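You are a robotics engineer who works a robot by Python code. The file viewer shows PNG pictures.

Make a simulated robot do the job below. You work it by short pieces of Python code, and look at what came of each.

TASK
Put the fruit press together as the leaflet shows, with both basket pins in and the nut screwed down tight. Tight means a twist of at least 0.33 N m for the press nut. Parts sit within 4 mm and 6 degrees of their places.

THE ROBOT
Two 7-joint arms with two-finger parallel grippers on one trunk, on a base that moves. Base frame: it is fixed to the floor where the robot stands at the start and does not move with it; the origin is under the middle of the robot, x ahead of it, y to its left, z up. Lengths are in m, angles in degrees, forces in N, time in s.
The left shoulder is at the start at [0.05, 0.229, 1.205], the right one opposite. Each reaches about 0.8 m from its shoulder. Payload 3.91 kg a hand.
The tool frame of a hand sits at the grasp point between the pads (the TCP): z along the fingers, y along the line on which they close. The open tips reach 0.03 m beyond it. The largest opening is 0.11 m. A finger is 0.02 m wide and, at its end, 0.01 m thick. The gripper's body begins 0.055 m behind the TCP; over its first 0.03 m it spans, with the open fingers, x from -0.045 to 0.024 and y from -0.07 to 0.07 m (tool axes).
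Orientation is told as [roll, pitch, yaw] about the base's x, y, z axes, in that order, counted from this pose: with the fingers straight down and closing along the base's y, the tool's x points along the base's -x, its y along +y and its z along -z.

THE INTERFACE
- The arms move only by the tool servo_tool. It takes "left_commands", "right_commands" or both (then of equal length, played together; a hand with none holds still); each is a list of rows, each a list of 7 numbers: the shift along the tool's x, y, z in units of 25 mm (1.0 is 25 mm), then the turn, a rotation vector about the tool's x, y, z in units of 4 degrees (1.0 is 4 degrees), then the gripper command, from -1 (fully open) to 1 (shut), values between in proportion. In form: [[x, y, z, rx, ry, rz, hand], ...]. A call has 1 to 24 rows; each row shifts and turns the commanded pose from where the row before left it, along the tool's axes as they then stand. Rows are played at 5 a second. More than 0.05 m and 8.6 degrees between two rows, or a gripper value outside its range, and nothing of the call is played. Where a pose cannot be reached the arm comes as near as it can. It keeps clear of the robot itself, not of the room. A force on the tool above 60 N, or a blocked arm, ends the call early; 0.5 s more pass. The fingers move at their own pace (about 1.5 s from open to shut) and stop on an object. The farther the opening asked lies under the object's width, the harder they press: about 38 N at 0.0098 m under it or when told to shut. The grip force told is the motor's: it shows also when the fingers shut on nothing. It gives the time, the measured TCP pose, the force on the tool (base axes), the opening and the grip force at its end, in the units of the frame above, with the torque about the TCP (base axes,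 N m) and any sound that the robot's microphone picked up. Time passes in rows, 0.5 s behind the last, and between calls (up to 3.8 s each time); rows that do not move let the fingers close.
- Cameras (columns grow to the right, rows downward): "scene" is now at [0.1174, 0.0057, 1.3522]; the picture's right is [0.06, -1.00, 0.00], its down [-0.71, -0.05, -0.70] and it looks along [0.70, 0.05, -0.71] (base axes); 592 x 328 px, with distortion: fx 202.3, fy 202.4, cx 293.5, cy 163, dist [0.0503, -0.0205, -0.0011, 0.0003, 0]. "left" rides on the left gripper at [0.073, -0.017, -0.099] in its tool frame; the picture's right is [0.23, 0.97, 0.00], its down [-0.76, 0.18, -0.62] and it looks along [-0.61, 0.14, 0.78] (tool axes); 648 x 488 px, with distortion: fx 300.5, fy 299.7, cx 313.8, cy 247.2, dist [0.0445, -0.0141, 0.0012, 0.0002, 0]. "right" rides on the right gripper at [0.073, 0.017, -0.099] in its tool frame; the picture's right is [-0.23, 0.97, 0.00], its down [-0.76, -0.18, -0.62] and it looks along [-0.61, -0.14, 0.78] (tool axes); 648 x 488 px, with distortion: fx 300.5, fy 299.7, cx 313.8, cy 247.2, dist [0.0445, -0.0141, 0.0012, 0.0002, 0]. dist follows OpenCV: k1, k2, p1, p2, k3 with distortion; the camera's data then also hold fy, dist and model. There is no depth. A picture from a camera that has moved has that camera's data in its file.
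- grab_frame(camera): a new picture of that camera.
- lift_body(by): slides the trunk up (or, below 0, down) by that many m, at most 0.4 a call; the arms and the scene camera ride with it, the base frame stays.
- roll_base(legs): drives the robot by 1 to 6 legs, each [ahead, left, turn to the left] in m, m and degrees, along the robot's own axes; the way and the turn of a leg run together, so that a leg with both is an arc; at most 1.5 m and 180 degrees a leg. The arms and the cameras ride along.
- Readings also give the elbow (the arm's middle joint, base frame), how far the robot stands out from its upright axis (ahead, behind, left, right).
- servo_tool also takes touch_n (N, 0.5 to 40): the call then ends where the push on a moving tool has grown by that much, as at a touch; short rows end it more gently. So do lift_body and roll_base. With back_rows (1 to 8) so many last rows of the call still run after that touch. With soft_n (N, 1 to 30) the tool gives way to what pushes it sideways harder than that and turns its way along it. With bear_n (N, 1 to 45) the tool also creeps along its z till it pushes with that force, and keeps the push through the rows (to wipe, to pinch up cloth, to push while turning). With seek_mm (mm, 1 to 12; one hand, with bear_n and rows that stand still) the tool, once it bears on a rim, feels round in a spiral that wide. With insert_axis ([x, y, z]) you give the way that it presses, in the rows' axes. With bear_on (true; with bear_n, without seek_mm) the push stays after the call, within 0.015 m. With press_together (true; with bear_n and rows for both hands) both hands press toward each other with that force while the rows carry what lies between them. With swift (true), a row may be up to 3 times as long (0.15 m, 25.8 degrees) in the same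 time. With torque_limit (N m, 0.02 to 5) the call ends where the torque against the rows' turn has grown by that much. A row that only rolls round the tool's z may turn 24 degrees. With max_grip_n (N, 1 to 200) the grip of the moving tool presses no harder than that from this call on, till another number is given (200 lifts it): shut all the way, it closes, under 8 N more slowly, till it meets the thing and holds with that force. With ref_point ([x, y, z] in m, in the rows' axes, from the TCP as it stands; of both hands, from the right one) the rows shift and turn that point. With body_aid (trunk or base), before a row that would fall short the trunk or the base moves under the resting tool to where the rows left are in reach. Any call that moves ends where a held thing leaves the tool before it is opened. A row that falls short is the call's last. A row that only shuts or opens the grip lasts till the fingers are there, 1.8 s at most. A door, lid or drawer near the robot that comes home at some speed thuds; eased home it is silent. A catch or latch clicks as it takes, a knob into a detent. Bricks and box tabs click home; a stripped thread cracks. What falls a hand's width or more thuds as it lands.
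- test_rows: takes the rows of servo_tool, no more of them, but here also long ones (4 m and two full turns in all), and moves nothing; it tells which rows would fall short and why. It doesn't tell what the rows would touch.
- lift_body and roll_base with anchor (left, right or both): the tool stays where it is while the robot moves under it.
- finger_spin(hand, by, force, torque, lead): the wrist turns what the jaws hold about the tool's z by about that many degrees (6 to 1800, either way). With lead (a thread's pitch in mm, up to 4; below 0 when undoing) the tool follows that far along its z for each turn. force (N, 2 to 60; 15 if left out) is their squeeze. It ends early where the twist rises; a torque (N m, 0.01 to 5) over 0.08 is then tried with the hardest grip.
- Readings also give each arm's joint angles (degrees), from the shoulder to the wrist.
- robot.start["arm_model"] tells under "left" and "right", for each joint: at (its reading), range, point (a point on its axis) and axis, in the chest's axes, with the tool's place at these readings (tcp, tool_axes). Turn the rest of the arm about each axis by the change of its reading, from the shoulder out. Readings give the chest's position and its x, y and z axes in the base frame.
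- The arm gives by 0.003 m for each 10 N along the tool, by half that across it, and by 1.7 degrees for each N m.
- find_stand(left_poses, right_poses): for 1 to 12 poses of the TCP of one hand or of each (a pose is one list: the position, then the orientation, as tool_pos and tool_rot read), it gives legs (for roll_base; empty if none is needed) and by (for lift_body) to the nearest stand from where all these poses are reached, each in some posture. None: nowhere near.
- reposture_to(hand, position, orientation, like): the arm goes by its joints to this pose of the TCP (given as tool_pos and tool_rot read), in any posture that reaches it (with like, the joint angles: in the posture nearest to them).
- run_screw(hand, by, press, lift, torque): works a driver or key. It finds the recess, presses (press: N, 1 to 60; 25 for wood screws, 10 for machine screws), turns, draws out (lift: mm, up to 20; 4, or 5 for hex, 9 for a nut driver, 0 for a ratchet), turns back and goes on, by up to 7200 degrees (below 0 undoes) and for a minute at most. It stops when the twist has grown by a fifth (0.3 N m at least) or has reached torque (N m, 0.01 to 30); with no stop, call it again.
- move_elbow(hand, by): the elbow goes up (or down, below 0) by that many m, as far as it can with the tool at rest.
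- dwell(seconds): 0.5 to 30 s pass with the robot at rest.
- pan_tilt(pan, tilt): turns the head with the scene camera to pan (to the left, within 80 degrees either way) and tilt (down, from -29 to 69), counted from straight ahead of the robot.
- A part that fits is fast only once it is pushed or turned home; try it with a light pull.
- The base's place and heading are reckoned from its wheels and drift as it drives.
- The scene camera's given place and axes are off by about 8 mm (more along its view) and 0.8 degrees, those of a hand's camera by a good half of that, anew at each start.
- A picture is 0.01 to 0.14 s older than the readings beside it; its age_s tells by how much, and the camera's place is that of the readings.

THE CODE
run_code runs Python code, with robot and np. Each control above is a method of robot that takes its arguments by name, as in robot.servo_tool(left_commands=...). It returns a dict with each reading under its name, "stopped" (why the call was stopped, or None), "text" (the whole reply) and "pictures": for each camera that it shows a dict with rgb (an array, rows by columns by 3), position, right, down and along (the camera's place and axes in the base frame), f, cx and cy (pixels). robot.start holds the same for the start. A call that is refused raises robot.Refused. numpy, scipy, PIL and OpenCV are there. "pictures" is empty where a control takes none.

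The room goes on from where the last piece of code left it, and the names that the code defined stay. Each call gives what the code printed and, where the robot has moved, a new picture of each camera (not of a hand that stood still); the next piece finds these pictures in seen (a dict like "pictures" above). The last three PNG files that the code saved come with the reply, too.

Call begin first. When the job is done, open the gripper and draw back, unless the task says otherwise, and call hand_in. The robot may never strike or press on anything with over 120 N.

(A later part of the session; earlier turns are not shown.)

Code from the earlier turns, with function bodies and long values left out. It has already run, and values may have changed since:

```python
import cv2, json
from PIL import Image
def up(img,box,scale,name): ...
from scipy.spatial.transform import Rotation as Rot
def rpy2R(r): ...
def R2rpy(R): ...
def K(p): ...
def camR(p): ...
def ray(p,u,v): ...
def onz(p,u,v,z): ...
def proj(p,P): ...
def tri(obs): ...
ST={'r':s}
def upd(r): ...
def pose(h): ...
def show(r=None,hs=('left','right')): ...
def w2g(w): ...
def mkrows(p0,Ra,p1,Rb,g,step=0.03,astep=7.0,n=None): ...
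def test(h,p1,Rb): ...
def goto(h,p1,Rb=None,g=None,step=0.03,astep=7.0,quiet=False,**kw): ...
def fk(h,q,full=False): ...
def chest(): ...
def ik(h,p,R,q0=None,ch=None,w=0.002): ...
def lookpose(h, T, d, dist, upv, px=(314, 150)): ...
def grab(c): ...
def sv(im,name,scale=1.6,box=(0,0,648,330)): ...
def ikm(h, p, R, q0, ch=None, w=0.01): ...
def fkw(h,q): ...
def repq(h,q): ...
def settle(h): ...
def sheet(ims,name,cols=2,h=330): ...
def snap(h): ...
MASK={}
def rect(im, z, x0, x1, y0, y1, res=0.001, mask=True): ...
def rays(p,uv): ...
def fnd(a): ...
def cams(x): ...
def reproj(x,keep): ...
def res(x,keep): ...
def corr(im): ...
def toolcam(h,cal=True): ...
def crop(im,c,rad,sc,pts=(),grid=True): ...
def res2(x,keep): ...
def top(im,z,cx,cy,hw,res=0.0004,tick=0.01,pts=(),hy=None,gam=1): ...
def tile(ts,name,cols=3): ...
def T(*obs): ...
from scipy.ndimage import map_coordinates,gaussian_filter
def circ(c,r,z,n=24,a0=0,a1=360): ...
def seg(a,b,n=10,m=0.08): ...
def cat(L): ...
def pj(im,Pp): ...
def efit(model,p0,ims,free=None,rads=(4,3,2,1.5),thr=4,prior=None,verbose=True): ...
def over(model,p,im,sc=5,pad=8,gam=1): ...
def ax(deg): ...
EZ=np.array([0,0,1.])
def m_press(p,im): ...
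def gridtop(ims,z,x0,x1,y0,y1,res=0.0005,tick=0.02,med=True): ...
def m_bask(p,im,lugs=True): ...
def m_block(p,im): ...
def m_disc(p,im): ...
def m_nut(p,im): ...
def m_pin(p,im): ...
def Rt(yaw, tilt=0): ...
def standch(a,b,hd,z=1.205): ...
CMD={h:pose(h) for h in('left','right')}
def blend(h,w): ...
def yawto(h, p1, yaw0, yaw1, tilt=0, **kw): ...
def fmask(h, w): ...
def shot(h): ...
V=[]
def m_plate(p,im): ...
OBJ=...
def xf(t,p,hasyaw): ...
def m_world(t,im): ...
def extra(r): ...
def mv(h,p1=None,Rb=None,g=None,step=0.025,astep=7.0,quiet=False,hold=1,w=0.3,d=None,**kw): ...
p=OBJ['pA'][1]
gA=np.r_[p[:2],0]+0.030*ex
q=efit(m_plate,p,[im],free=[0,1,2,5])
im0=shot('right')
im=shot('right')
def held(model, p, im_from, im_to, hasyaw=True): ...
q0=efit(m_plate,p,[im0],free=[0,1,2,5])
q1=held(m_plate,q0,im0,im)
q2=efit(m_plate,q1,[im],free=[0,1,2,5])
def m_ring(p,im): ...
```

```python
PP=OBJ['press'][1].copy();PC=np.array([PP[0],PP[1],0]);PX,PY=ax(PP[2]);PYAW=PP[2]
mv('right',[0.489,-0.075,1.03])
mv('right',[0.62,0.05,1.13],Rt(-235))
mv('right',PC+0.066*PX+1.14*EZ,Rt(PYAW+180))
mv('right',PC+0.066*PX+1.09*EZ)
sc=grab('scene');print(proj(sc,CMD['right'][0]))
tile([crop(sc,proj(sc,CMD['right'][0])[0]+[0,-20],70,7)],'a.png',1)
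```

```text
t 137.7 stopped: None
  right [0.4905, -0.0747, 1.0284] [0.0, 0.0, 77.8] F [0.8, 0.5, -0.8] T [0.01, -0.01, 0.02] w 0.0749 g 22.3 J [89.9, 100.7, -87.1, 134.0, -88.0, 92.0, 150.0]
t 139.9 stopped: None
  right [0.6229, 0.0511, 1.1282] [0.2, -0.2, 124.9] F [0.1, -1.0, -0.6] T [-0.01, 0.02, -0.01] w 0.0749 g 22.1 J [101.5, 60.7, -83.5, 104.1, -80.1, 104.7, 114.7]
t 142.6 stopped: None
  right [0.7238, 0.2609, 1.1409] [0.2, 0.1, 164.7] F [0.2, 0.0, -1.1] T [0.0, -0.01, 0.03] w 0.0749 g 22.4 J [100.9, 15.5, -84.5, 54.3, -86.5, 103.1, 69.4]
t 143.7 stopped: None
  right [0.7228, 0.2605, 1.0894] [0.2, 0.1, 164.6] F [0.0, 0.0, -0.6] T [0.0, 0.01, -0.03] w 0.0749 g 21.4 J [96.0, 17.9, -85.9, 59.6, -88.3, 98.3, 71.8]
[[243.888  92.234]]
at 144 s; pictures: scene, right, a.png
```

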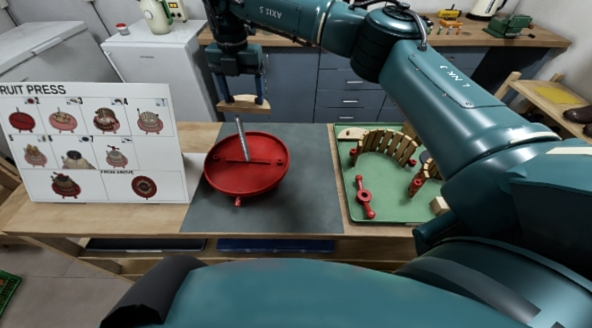

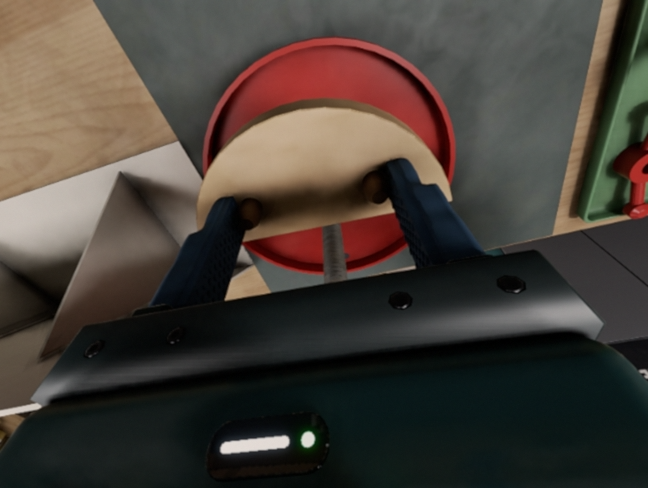

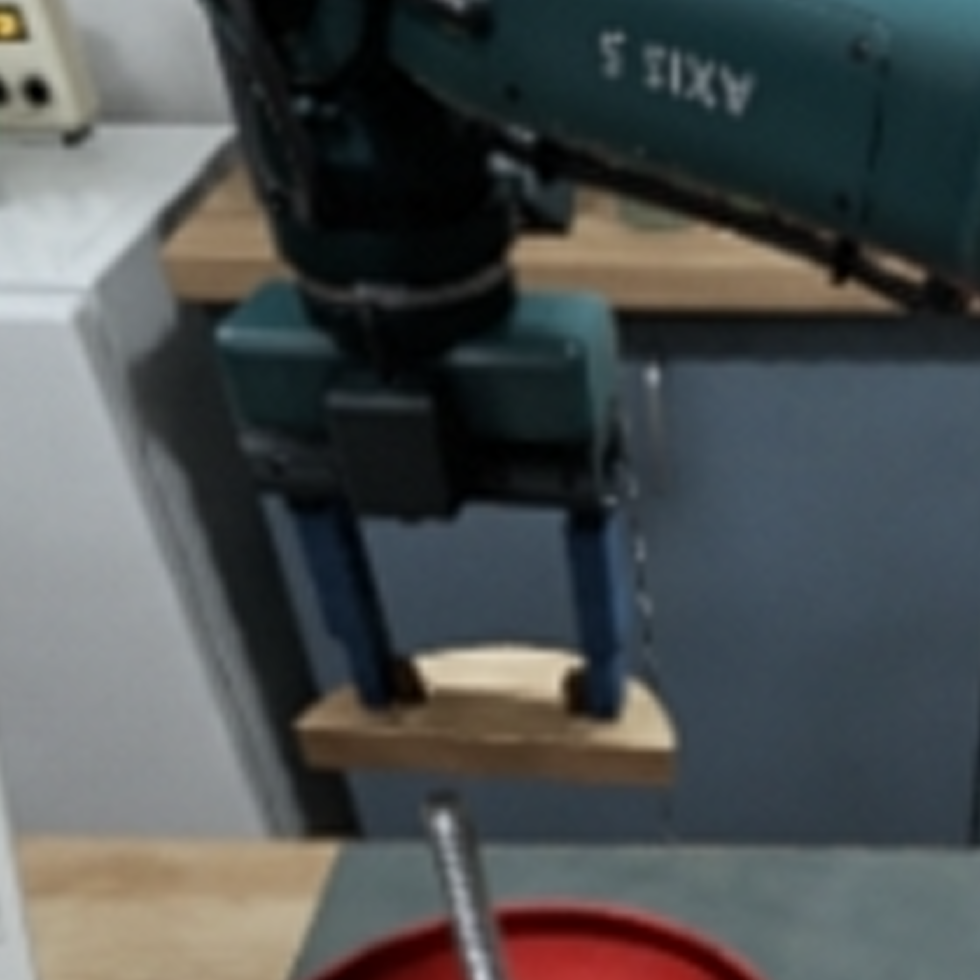

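```python
r=mv('right',PC+0.066*PX+0.975*EZ,step=0.01,touch_n=5)
im=shot('right')
if not r['stopped']:
    r=mv('right',PC+0.066*PX+0.948*EZ,step=0.002,touch_n=4)
im=shot('right')
```

```text
t 148.7 stopped: None
  right [0.7233, 0.2594, 0.9729] [0.2, 0.1, 164.7] F [0.0, -0.4, -0.1] T [0.02, -0.02, 0.01] w 0.0749 g 22.1 J [85.5, 18.9, -89.6, 61.5, -93.4, 87.3, 72.3]
   >> ["stopped in row 14 (right hand): the force on the tool changed by as much as was asked; the commanded pose now lies on the row's line, as far along as the tool got"]
t 152.0 stopped: stopped in row 14 (right hand): the force on the tool changed by as much as was asked; the commanded pose now lies on the row's line, as far along as the tool got
  right [0.7239, 0.26, 0.9536] [0.0, 0.1, 164.6] F [-0.2, 1.0, 0.7] T [0.0, 0.02, -0.01] w 0.0749 g 22.2 J [83.6, 18.7, -90.2, 60.7, -94.3, 85.1, 71.9]
at 152 s; pictures: scene, right
```

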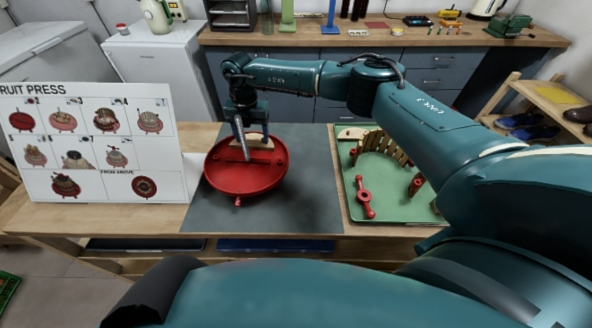

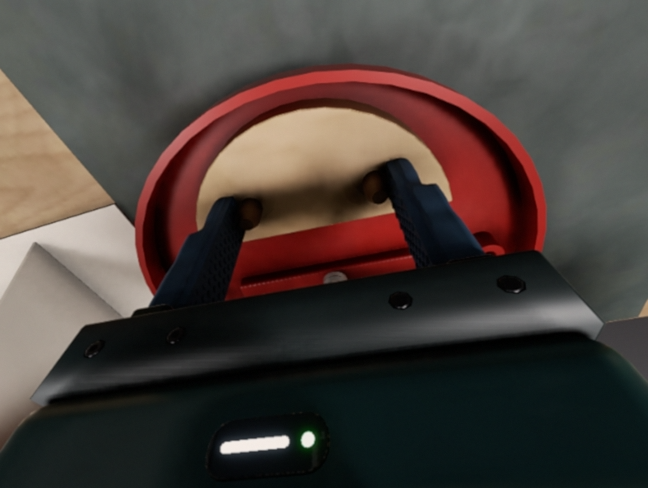

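```python
def rel_plate(im,guess,zt=None):
    # press and plate from the same picture; plate pose in the press frame (mm, mm, deg)
    pr=efit(m_press,PP,[im],free=[0,1,2],rads=(5,3,2,1.5),prior=[0.003,0.003,0.3]+[1]*11,verbose=False)
    g=np.array(guess,float)
    q=efit(m_plate,g,[im],free=[0,1,2],rads=(5,3,2,1.5),verbose=False)
    ex,ey=ax(pr[2]);d=np.r_[q[:2]-pr[:2],0]
    print('press shift',(pr-PP)[:3]*[1e3,1e3,1],'plate in press frame',np.array([d@ex*1e3,d@ey*1e3,(q[2]-pr[2]+90)%180-90]))
    return pr,q
ZPL=0.9218
pr,q=rel_plate(im,[*(PC+0.036*PX)[:2],PYAW,0.07,0.0092,ZPL])
zc=pose('right')[0][2]-0.0325
mv('right',g=w2g(0.092),hold=3)
mv('right',d=[0,0,0.005])
Rg_=Rt(PYAW+180,22);cor=PC+0.071*PX+(zc+0.0015)*EZ;tcp=cor-Rg_@np.array([0.01,0,0.0325])
mv('right',tcp+0.004*EZ,Rg_,astep=3)
mv('right',tcp,Rg_,step=0.002,touch_n=4)
im=shot('right');pr,q=rel_plate(im,q)
tile([over(m_plate,q,im),over(m_press,pr,im)],'a.png',2)
```

```text
press shift [-1.8587  1.028   0.587 ] plate in press frame [39.9593 -1.3691 -2.4625]
t 153.2 stopped: None
  right [0.7239, 0.26, 0.9536] [0.0, 0.0, 164.6] F [0.6, -0.3, 0.2] T [0.02, 0.0, -0.03] w 0.0919 g 0.1 J [83.6, 18.6, -90.2, 60.7, -94.3, 85.1, 71.9]
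t 153.8 stopped: None
  right [0.7238, 0.2599, 0.9575] [0.0, 0.1, 164.6] F [0.7, -0.1, -0.5] T [0.01, -0.04, 0.03] w 0.0919 g 0.1 J [84.0, 18.8, -90.0, 60.9, -94.1, 85.5, 72.1]
t 155.9 stopped: None
  right [0.7295, 0.258, 0.9594] [0.2, -22.3, 164.9] F [0.3, -0.1, -0.1] T [-0.01, -0.01, -0.02] w 0.0919 g 0.1 J [82.6, 2.8, -84.6, 18.7, -81.3, 100.5, 46.2]
t 156.7 stopped: None
  right [0.7297, 0.2588, 0.9574] [0.3, -22.2, 164.6] F [1.1, -1.4, 0.2] T [0.01, 0.01, 0.01] w 0.0919 g 0.2 J [82.4, 2.4, -84.7, 18.0, -81.4, 100.2, 45.8]
press shift [ 0.8483 -0.2957 -0.8955] plate in press frame [36.5691  0.1813  0.4091]
at 157 s; pictures: scene, right, a.png
```

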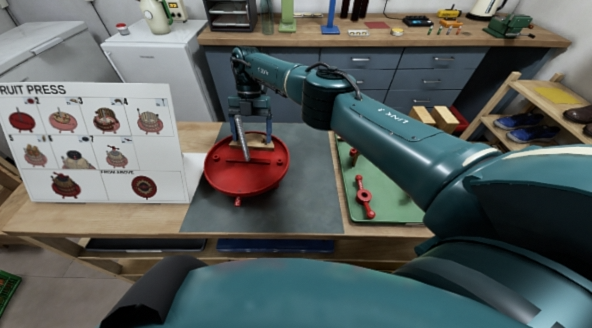

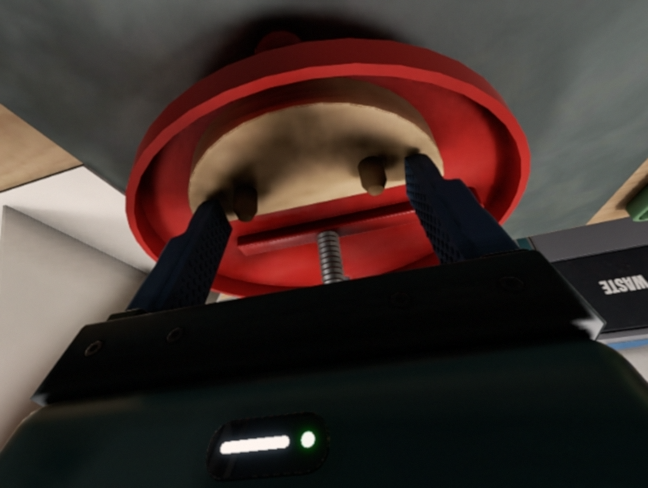

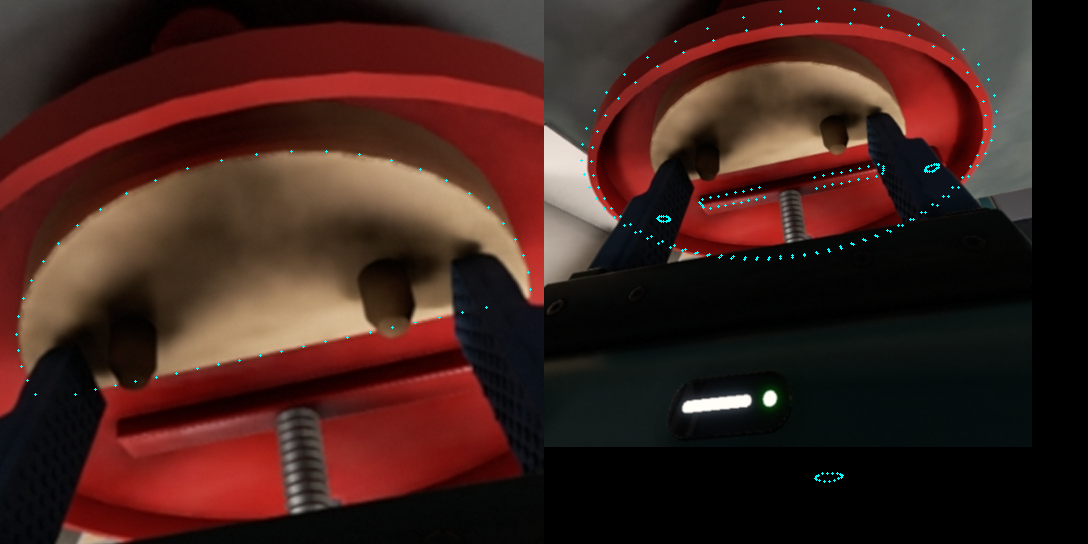

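```python
def full(im,models,name,sc=2,gam=0.7,box=(0,0,648,330)):
    x0,y0,x1,y1=box
    o=cv2.resize((255*(im['rgb'][y0:y1,x0:x1]/255.)**gam).astype('u1'),None,fx=sc,fy=sc,interpolation=cv2.INTER_CUBIC)
    for (m,p),col in zip(models,[(0,255,255),(255,255,0),(0,255,0),(255,0,255),(255,255,255)]*3):
        for u,v in pj(im,m(p,im)[0]): cv2.circle(o,(int(round((u-x0)*sc+(sc-1)/2)),int(round((v-y0)*sc+(sc-1)/2))),1,col,-1)
    if name: Image.fromarray(o).save(name)
    return o
print(PP);full(im,[(m_press,PP)],'a.png');full(V[5],[(m_press,PP)],'b.png',3,box=(200,0,520,260));print(im['position'],im['tp'])
```

```text
[  0.6584   0.278  -15.0786   0.094    0.9163   0.0041   0.1221   0.9182
   0.1177   0.007    0.0651   0.9103   1.0641   0.006 ]
[0.8262 0.212  1.0251] [0.7297 0.2588 0.9574]
at 157 s; pictures: a.png, b.png
```

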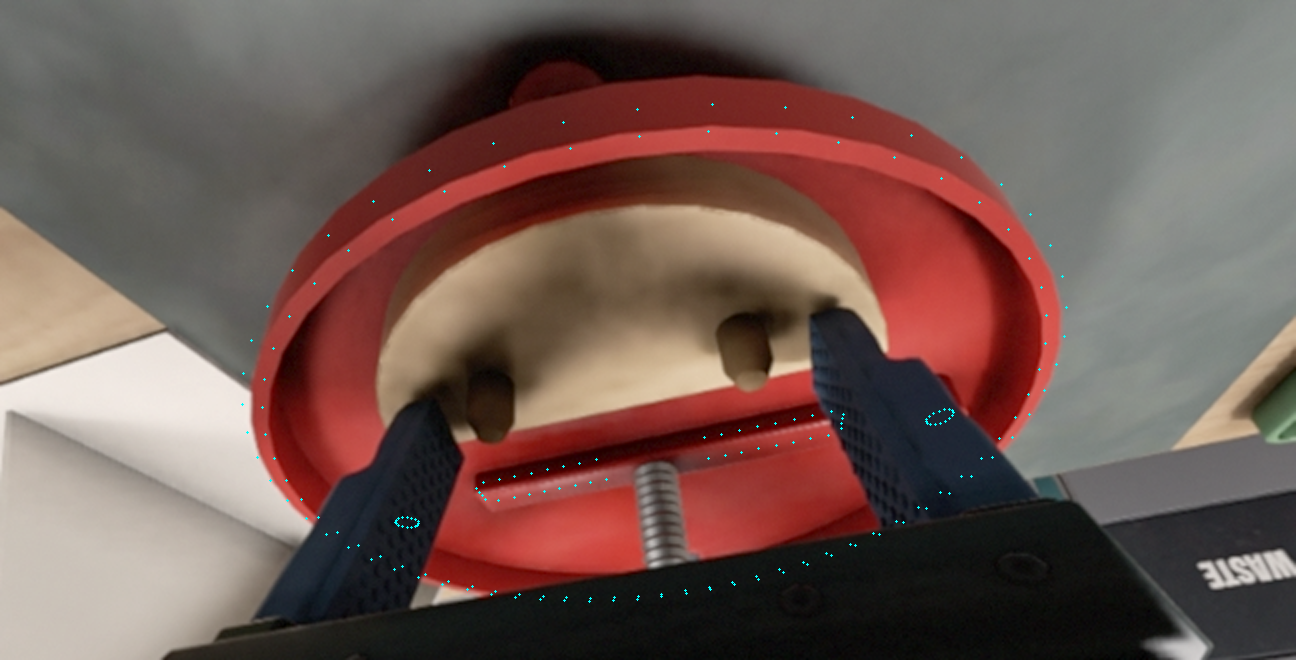

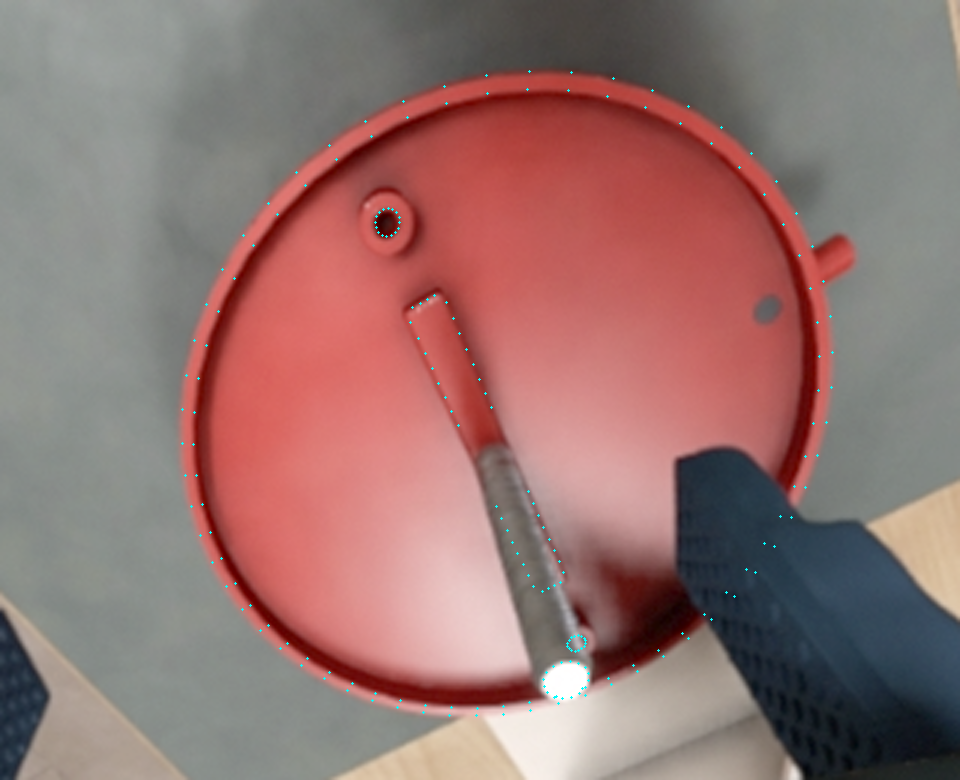

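```python
def score(im,Pp,Tt,G):
    uv=pj(im,Pp);t=pj(im,Pp+Tt*1e-4)-uv;t/=np.linalg.norm(t,axis=1,keepdims=True)+1e-12;n=np.c_[-t[:,1],t[:,0]]
    ok=(uv[:,0]>4)&(uv[:,0]<640)&(uv[:,1]>4)&(uv[:,1]<480);mk=im.get('mask',MASK.get(im.get('hand')))
    ok[ok]&=mk[uv[ok,1].astype(int),uv[ok,0].astype(int)]>0
    u=np.round(uv[ok]).astype(int);g=G[0][u[:,1],u[:,0]]*n[ok,:1]+G[1][u[:,1],u[:,0]]*n[ok,1:]
    return np.sqrt(np.linalg.norm(g,axis=1)).sum()/(ok.sum()+5)
def grads(im,s=1.2):
    a=im['rgb'].astype('f4');return gaussian_filter(a,(s,s,0),order=(0,1,0)),gaussian_filter(a,(s,s,0),order=(1,0,0))
def camfit(im,models,rng=0.005,zr=0.004,verbose=True,prior=(0.003,0.003,0.002,0.3,0.3,0.4)):
    c0=np.array(im['position']);G=grads(im)
    def mdl(t,i_):
        Pp,Tt=cat([m(p,i_) for m,p in models]);Ri=Rot.from_rotvec(np.radians(t[3:])).as_matrix()
        return (Pp-c0-t[:3])@Ri+c0,Tt@Ri
    Pp,Tt=mdl(np.zeros(6),im);gs=np.arange(-rng,rng+1e-6,0.001)
    best=max(((score(im,Pp-np.array([a,b,c]),Tt,G),a,b,c) for a in gs for b in gs for c in np.arange(-zr,zr+1e-6,0.001)))
    t=efit(mdl,np.r_[best[1:],0,0,0],[im],rads=(3,2,1.5),prior=list(prior),verbose=False)
    o=dict(im);o['position']=c0+t[:3];Rc_=Rot.from_rotvec(np.radians(t[3:])).as_matrix()@camR(im);o['right'],o['down'],o['along']=Rc_.T;o['dt']=t
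    if verbose: print('camera correction mm/deg',t*[1e3,1e3,1e3,1,1,1])
    return o
def inpress(q,hasyaw=True):
    d=np.r_[q[:2]-PP[:2],0];return np.array([d@PX*1e3,d@PY*1e3,(q[2]-PP[2]+45)%90-45 if hasyaw else 0]).round(2)
ic=camfit(im,[(m_press,PP)]);q=efit(m_plate,q,[ic],free=[0,1,2],rads=(10,6,3,2));print(inpress(q));q_=efit(m_plate,q,[ic],free=[0,1,2,5]);print(inpress(q_))
full(ic,[(m_press,PP),(m_plate,q)],'a.png')
for v in V[3:]:camfit(v,[(m_press,PP)])
```

```text
camera correction mm/deg [ 1.2487 -2.8604  0.0155 -0.3211 -0.4514 -0.7534]
fit [  0.6977   0.2659 -14.828    0.07     0.0092   0.9218] n 37 med 0.42
[41.06 -1.4   0.25]
fit [  0.6967   0.2663 -16.5791   0.07     0.0092   0.92  ] n 39 med 0.17
[39.98 -1.27 -1.5 ]
camera correction mm/deg [ 0.0346  0.8376  1.0646 -0.2239 -0.048   0.0744]
camera correction mm/deg [-0.6234 -0.5795  0.0511  0.082  -0.0513 -0.512 ]
camera correction mm/deg [-0.725  -0.8234  0.1498  0.1177 -0.0031 -0.0577]
at 157 s; pictures: a.png
```

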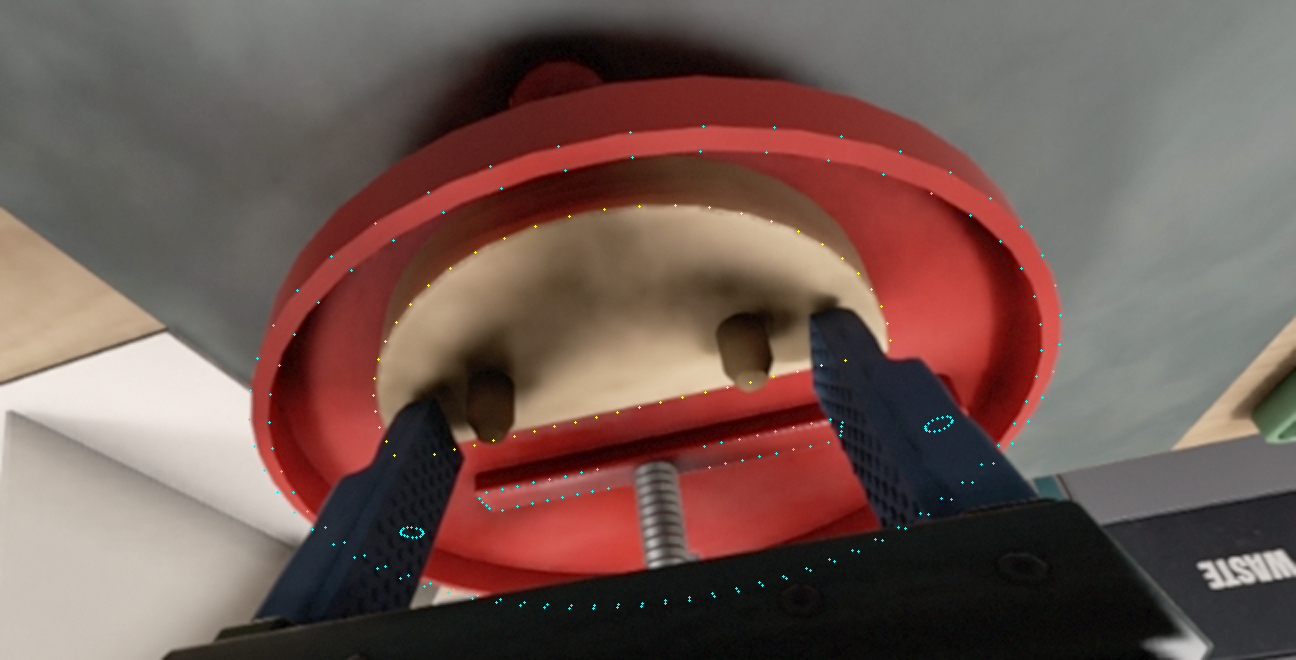

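```python
mv('left',[0.52,0.37,1.17],Rt(-5))
mv('left',[0.54,0.33,1.10],Rt(-10))
il=shot('left');ilc=camfit(il,[(m_press,PP)]);ql=efit(m_plate,q_,[ilc],free=[0,1,2]);print(inpress(ql))
qq=efit(m_plate,ql,[ilc,ic],free=[0,1,2,5]);print(inpress(qq))
full(ilc,[(m_press,PP),(m_plate,qq)],'a.png',3,box=(120,20,520,330))
```

```text
t 159.7 stopped: None
  left [0.5184, 0.3703, 1.1709] [0.0, 0.1, -4.9] F [0.2, -0.1, -0.5] T [-0.02, 0.02, 0.02] w 0.11 g 0.1 J [113.2, 20.6, -90.0, 95.5, -67.4, 96.0, -123.3]
t 161.0 stopped: None
  left [0.5401, 0.3328, 1.0993] [0.0, 0.3, -10.0] F [-0.2, 0.3, -0.6] T [-0.01, -0.01, -0.02] w 0.11 g 0.1 J [105.7, 13.5, -93.7, 92.3, -74.5, 89.7, -126.0]
camera correction mm/deg [ 1.405   0.1122 -0.0168  0.0835  0.025  -0.2949]
fit [  0.6957   0.2668 -15.5668   0.07     0.0092   0.92  ] n 45 med 0.27
[38.93 -1.04 -0.49]
fit [  0.6965   0.2665 -16.5426   0.07     0.0092   0.9197] n 83 med 0.15
[39.76 -1.2  -1.46]
at 161 s; pictures: scene, left, a.png
```

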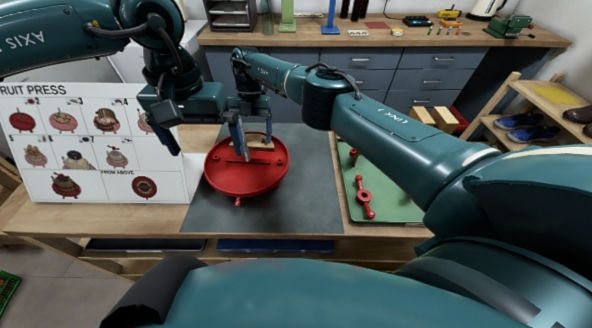

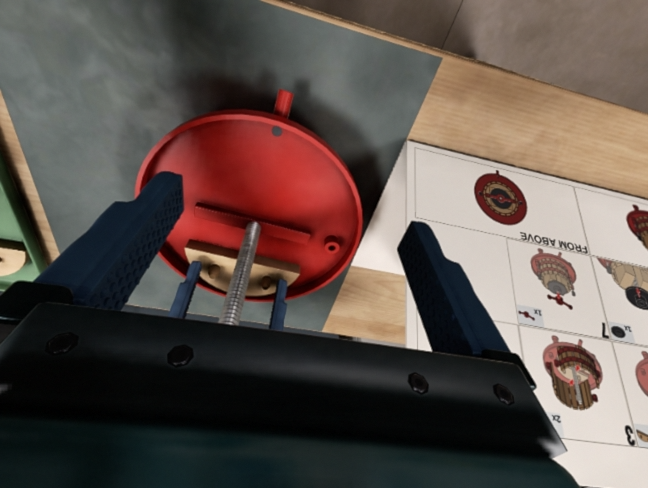

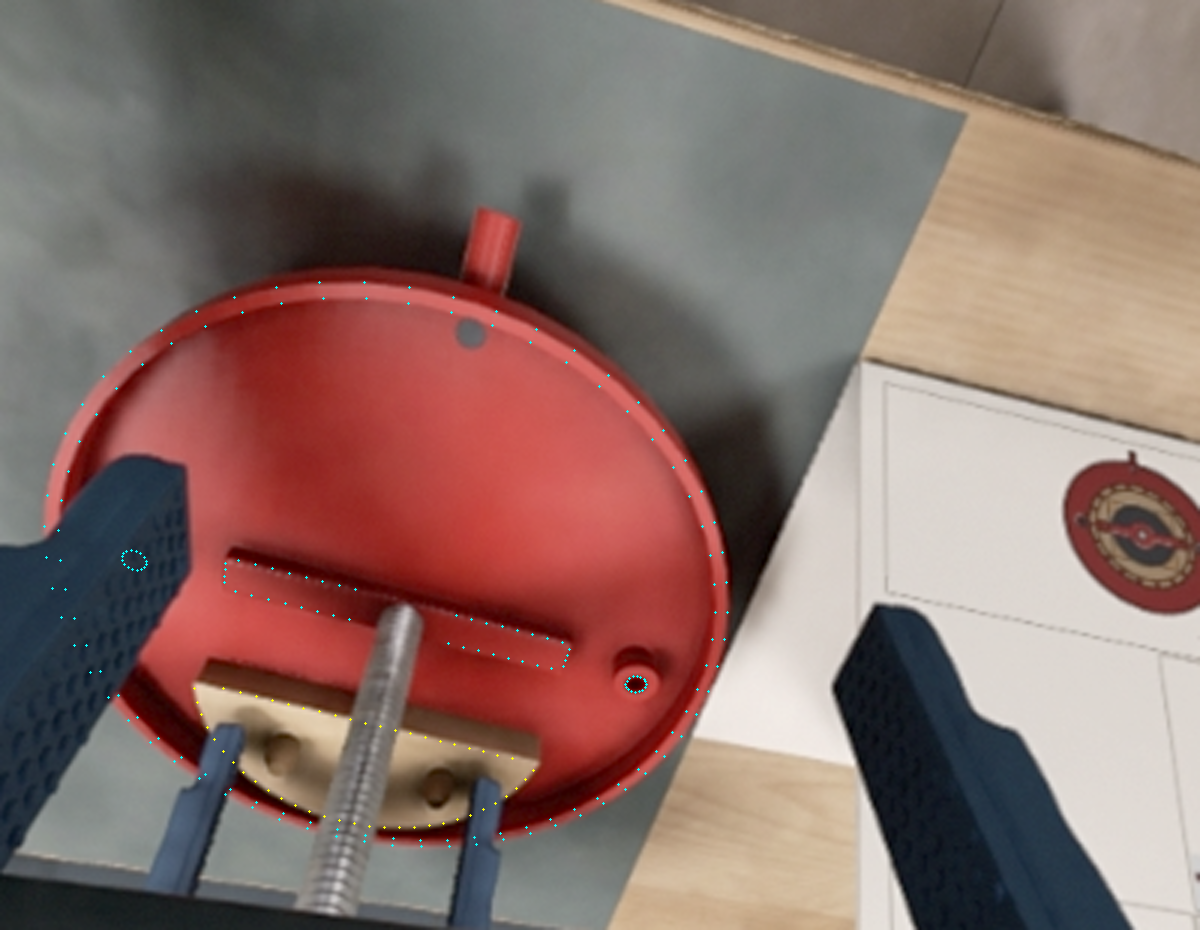

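```python
def rotabout(h,c,deg):
    p,R=CMD[h];Q=Rot.from_euler('z',deg,degrees=True).as_matrix();c=np.array([c[0],c[1],p[2]]);return Q@(p-c)+c,Q@R
def meas_plate(q,show_=True,z=None,both=True):
    a=camfit(shot('right'),[(m_press,PP)],verbose=False);b=camfit(shot('left'),[(m_press,PP)],verbose=False)
    q=np.array(q,float)
    if z:q[5]=z
    qa=efit(m_plate,q,[a],free=[0,1,2],rads=(8,5,3,2),verbose=False);qb=efit(m_plate,q,[b],free=[0,1,2],rads=(4,3,2),verbose=False)
    qq=efit(m_plate,(qa+qb)/2,[a,b],free=[0,1,2,5],rads=(4,3,2,1.5),verbose=False)
    print('right',inpress(qa),'left',inpress(qb),'both',inpress(qq),'z',round(qq[5],4),'corr',(a['dt'][:3]*1e3).round(1))
    if show_: tile([full(a,[(m_press,PP),(m_plate,qq)],None,2,box=(80,0,580,300)),full(b,[(m_press,PP),(m_plate,qq)],None,3,box=(130,80,460,330))],'a.png',1)
    return qq
mv('right',g=w2g(0.06),max_grip_n=25,hold=5)
mv('right',d=[0,0,0.003],step=0.002)
p1,R1=rotabout('right',qq[:2],1.0)
mv('right',p1-0.032*PX+0.0012*PY,R1,step=0.005,touch_n=4)
q=qq.copy();q[:2]+=(-0.032*PX+0.0012*PY)[:2];q[2]+=1;q=meas_plate(q,z=0.922)
```

```text
t 163.2 stopped: None
  right [0.73, 0.2588, 0.9575] [0.3, -21.8, 165.0] F [-1.3, 0.1, 0.2] T [0.02, -0.02, 0.04] w 0.0749 g 21.9 J [82.3, 2.9, -84.8, 19.1, -81.6, 99.8, 46.1]
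t 164.0 stopped: None
  right [0.7306, 0.2586, 0.9598] [0.3, -21.8, 165.0] F [0.7, -0.2, -0.7] T [-0.05, -0.01, 0.0] w 0.0749 g 21.9 J [82.7, 2.8, -84.8, 19.1, -81.5, 100.1, 46.2]
t 165.9 stopped: None
  right [0.6996, 0.2688, 0.9599] [-0.1, -22.1, 166.0] F [-1.0, -0.1, -1.5] T [-0.01, 0.01, 0.02] w 0.0749 g 21.8 J [81.0, 11.4, -83.8, 40.8, -80.3, 98.0, 58.1]
right [ 7.83  1.25 -2.2 ] left [8.14 1.38 0.5 ] both [8.04 1.34 0.21] z 0.9224 corr [ 2.9 -1.6  0.3]
at 166 s; pictures: scene, right, a.png
```

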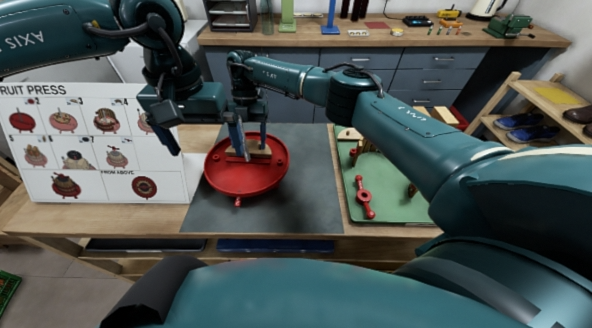

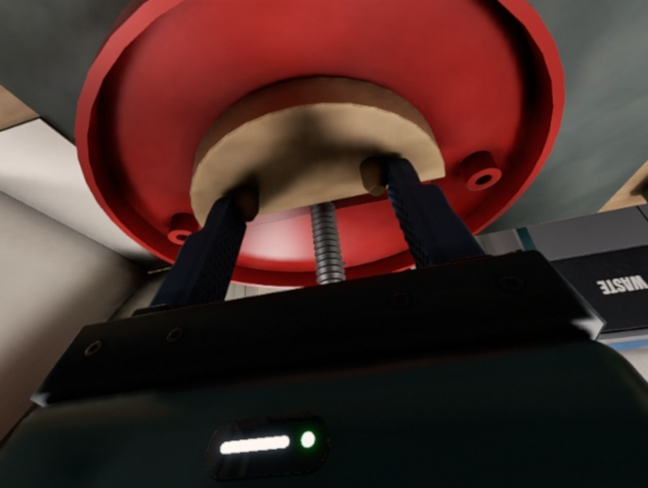

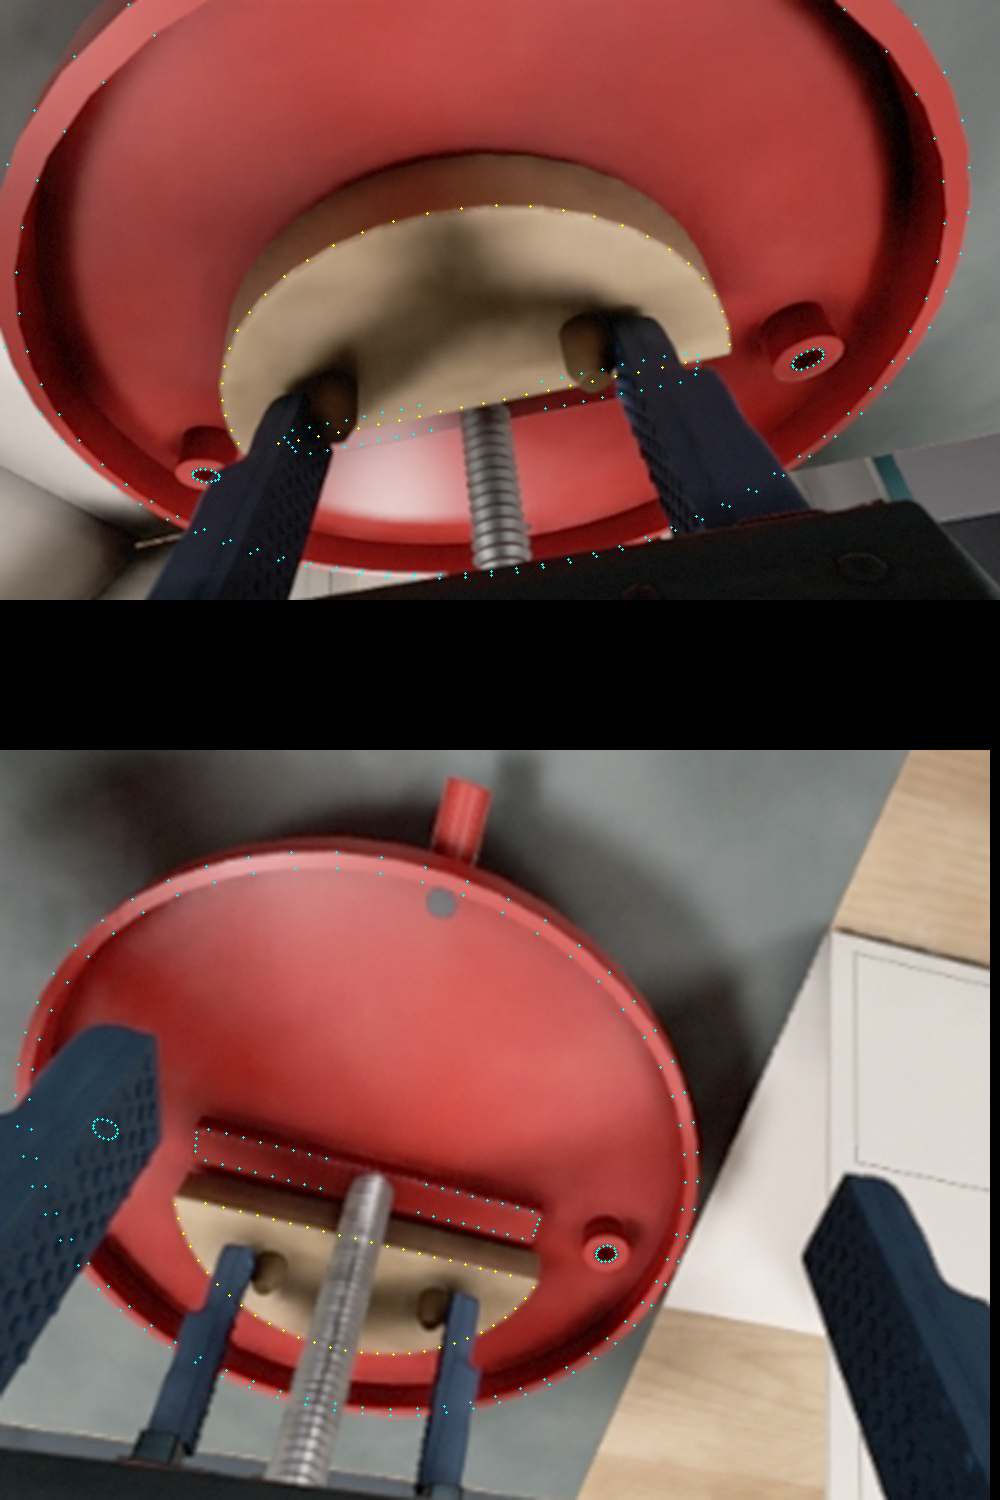

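```python
dd=-0.008*PX-0.0013*PY
mv('right',d=dd,step=0.002,touch_n=4,w=0)
q[:2]+=dd[:2];q=meas_plate(q)
```

```text
t 167.5 stopped: None
  right [0.6918, 0.2691, 0.9582] [-0.1, -22.0, 166.0] F [0.1, -0.5, -0.2] T [0.0, 0.01, -0.04] w 0.0749 g 21.6 J [80.6, 13.5, -83.6, 45.6, -80.1, 97.4, 60.9]
right [-0.27 -1.01 -1.95] left [-0.12 -0.81  0.46] both [-0.11 -0.93  0.04] z 0.9228 corr [ 3.1 -1.6  0.5]
at 168 s; pictures: scene, right, a.png
```

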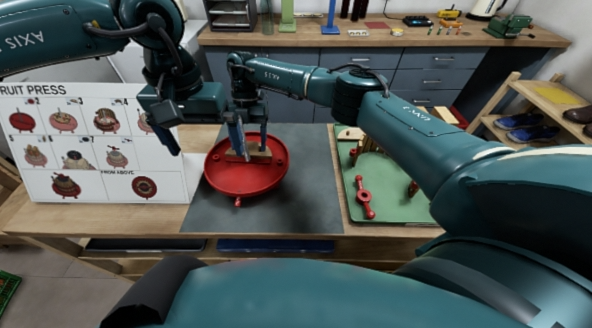

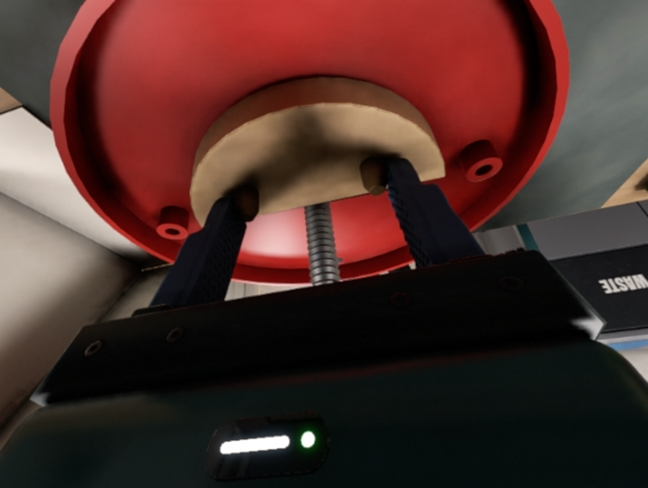

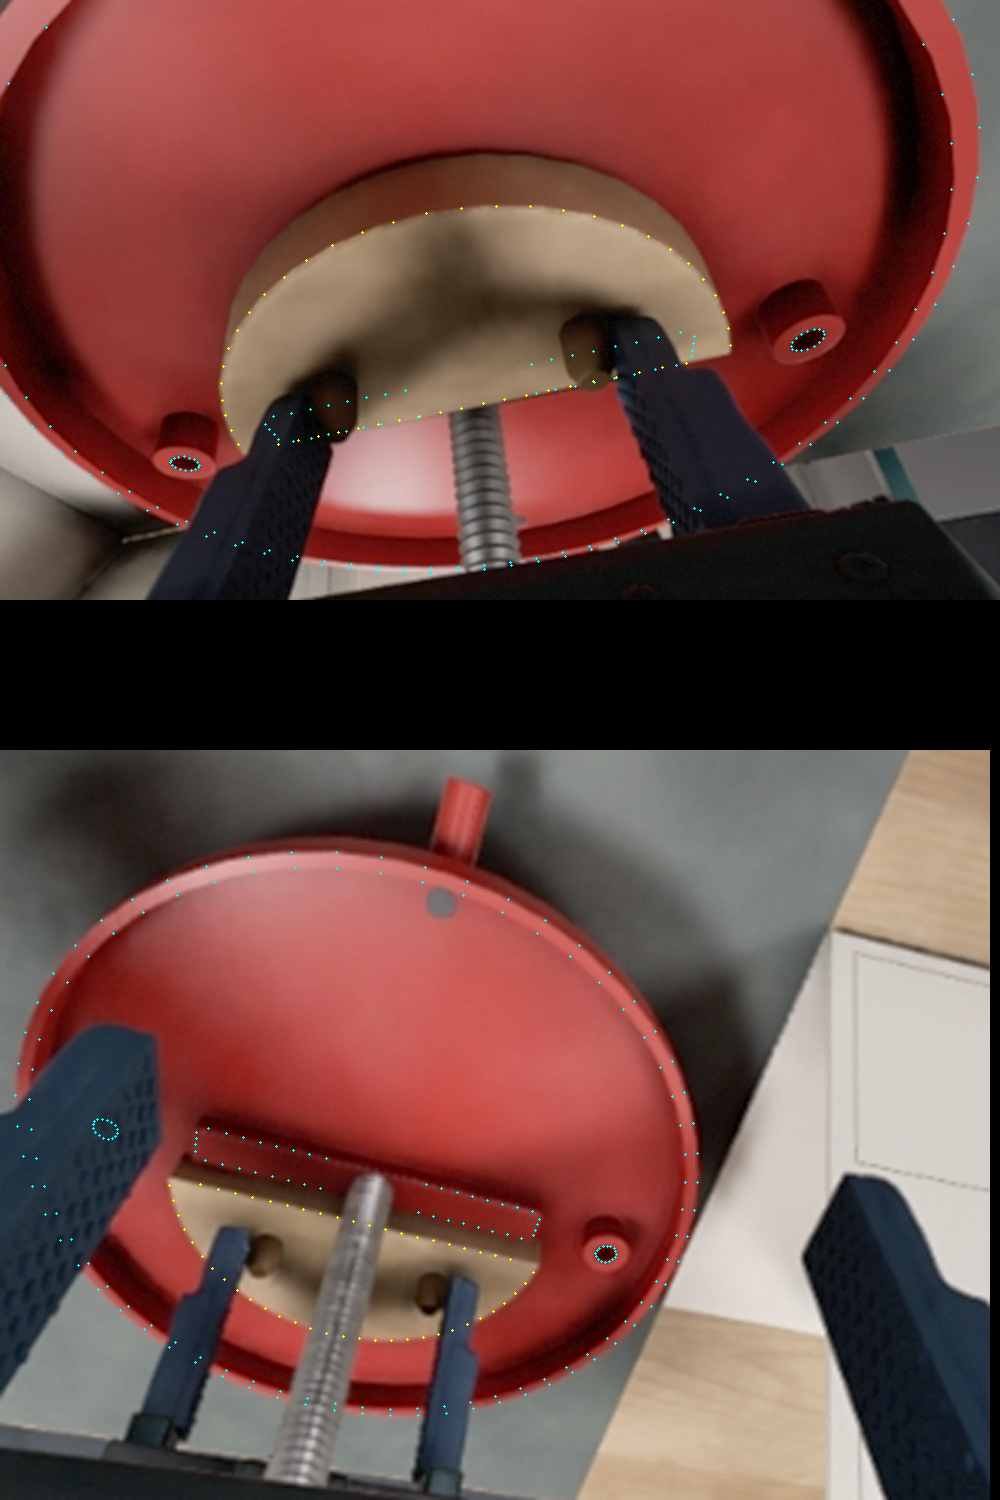

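```python
mv('right',d=0.0006*PY,w=0,quiet=True)
r=mv('right',d=[0,0,-0.007],step=0.001,touch_n=3,w=0)
q=meas_plate(q,z=0.9205,show_=False)
mv('right',g=w2g(0.095),hold=3)
mv('right',d=0.012*PX+0.03*EZ,step=0.01)
q=meas_plate(q,z=0.9205)
```

```text
>> ["stopped in row 6 (right hand): the force on the tool changed by as much as was asked; the commanded pose now lies on the row's line, as far along as the tool got"]
t 169.6 stopped: stopped in row 6 (right hand): the force on the tool changed by as much as was asked; the commanded pose now lies on the row's line, as far along as the tool got
  right [0.6922, 0.2699, 0.9573] [0.0, -22.1, 165.9] F [-0.2, 0.0, -0.1] T [-0.11, 0.0, -0.02] w 0.0749 g 22.1 J [80.4, 12.9, -83.8, 44.8, -80.3, 97.3, 60.7]
right [0.15 0.77 0.02] left [-1.04  0.88  0.54] both [-0.17  0.81  0.07] z 0.92 corr [ 1.9 -1.1 -0.7]
t 171.0 stopped: None
  right [0.6903, 0.2701, 0.9568] [0.0, -22.1, 165.9] F [-0.2, 0.0, -1.1] T [-0.02, 0.01, 0.01] w 0.0949 g 0.0 J [80.4, 13.1, -83.8, 45.2, -80.2, 97.2, 61.0]
t 172.2 stopped: None
  right [0.7032, 0.2645, 0.9863] [0.0, -22.1, 165.9] F [0.0, -0.1, -1.1] T [0.0, 0.02, -0.01] w 0.0949 g 0.0 J [83.4, 12.2, -83.1, 41.7, -79.5, 100.5, 59.2]
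right [0.16 0.67 0.14] left [-1.14  0.76  0.4 ] both [-0.23  0.75  0.13] z 0.9199 corr [ 2.3 -1.4 -0.1]
at 172 s; pictures: scene, right, a.png
```

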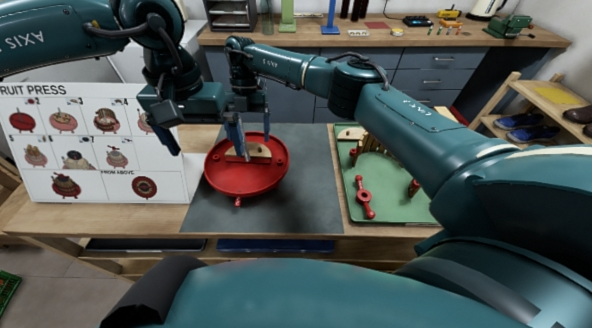

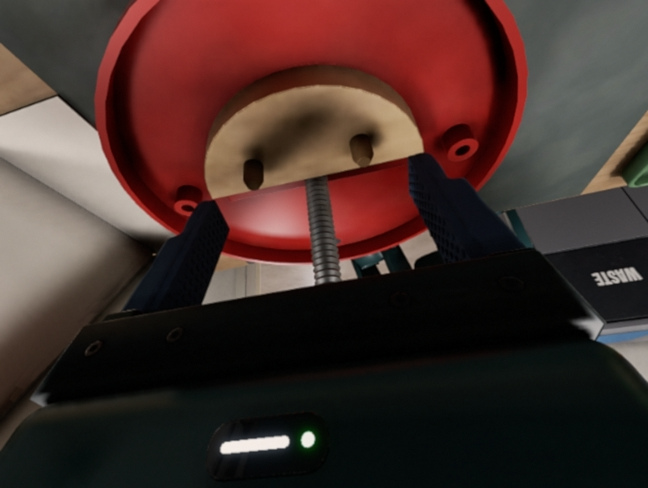

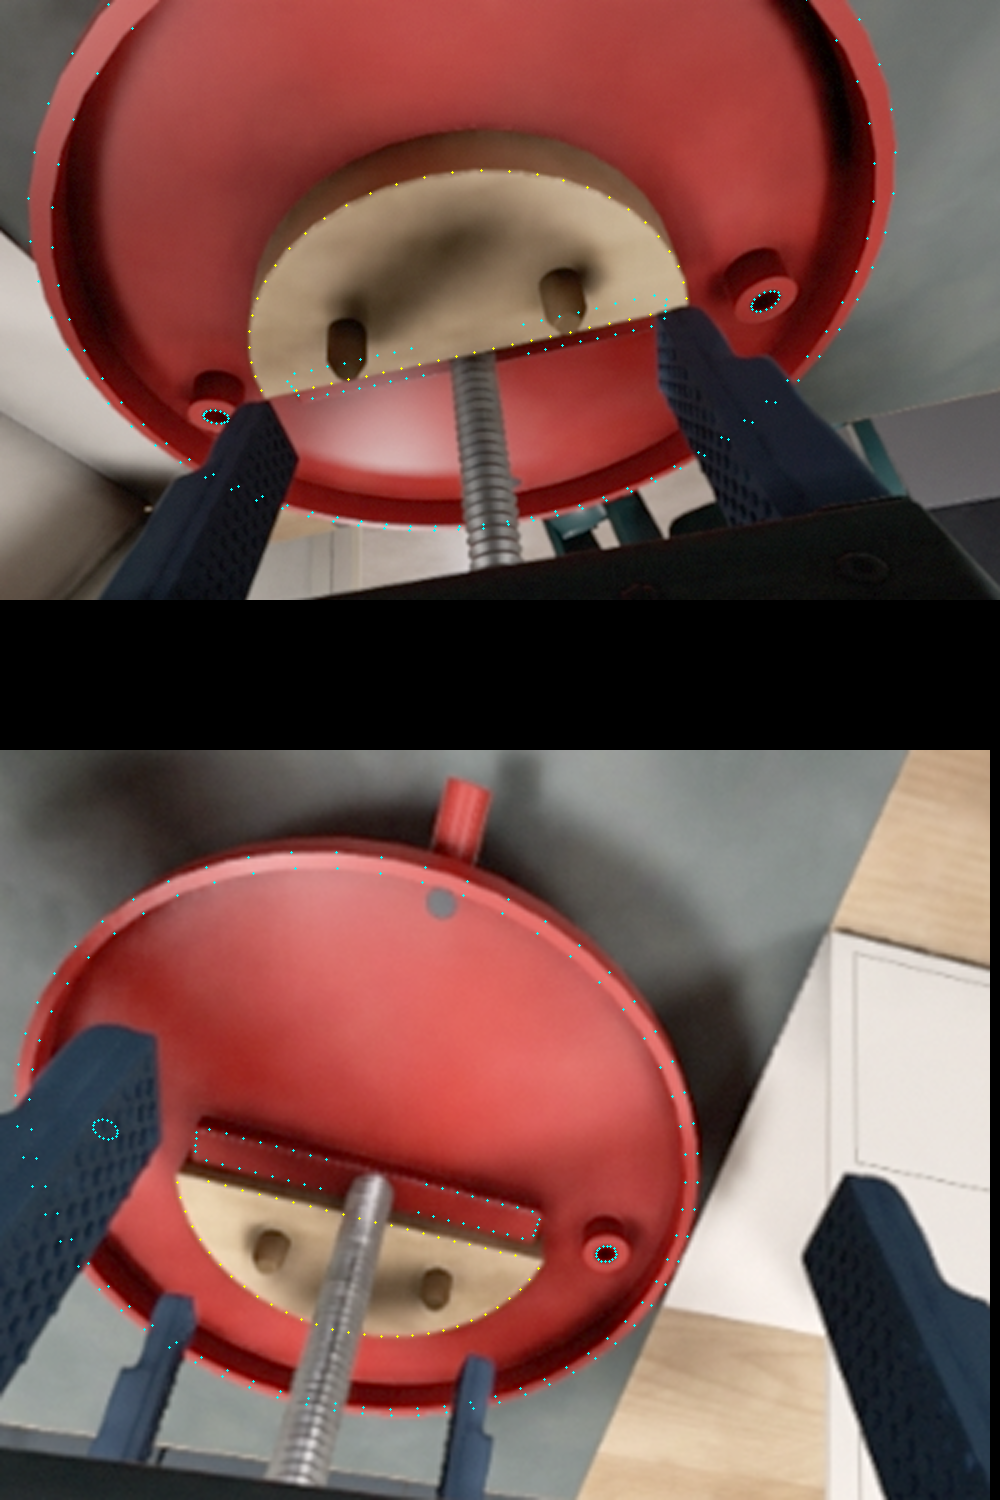

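```python
PLA=q.copy()
mv('left',[0.50,0.38,1.18],Rt(0),quiet=True);mv('left',[0.38,0.58,1.2],Rt(15),quiet=True)
mv('right',PC+0.07*PX+1.05*EZ,Rt(165,12),quiet=True)
mv('right',PC+0.07*PX+1.13*EZ,Rt(165),quiet=True)
p=OBJ['pB'][1];ex,ey=ax(p[2]);gB=np.r_[p[:2],0]+0.030*ex
mv('right',gB+1.08*EZ,Rt(p[2]+180),g=w2g(0.092))
mv('right',gB+0.94*EZ)
im=shot('right');q=efit(m_plate,p,[im],free=[0,1,2],rads=(8,5,3,2));print(q-p)
full(im,[(m_plate,q)],'a.png')
```

```text
t 182.3 stopped: None
  right [0.7411, -0.1024, 1.0809] [0.1, -0.1, 169.0] F [0.0, 0.4, -0.4] T [0.02, 0.01, 0.04] w 0.0918 g 0.1 J [94.1, 61.8, -83.4, 68.6, -91.9, 100.4, 32.2]
t 183.9 stopped: None
  right [0.7403, -0.1012, 0.9408] [0.1, -0.2, 169.0] F [-0.2, 0.0, 0.3] T [-0.01, 0.03, 0.0] w 0.0918 g 0.1 J [79.6, 61.4, -88.2, 68.2, -91.9, 81.5, 32.3]
fit [      0.7146      -0.1041 3678109.403        0.0702       0.0091
       0.8795] n 21 med 0.14
[      0.0031      -0.0087 3678120.7167       0.           0.
       0.    ]
at 184 s; pictures: scene, right, left, a.png
```

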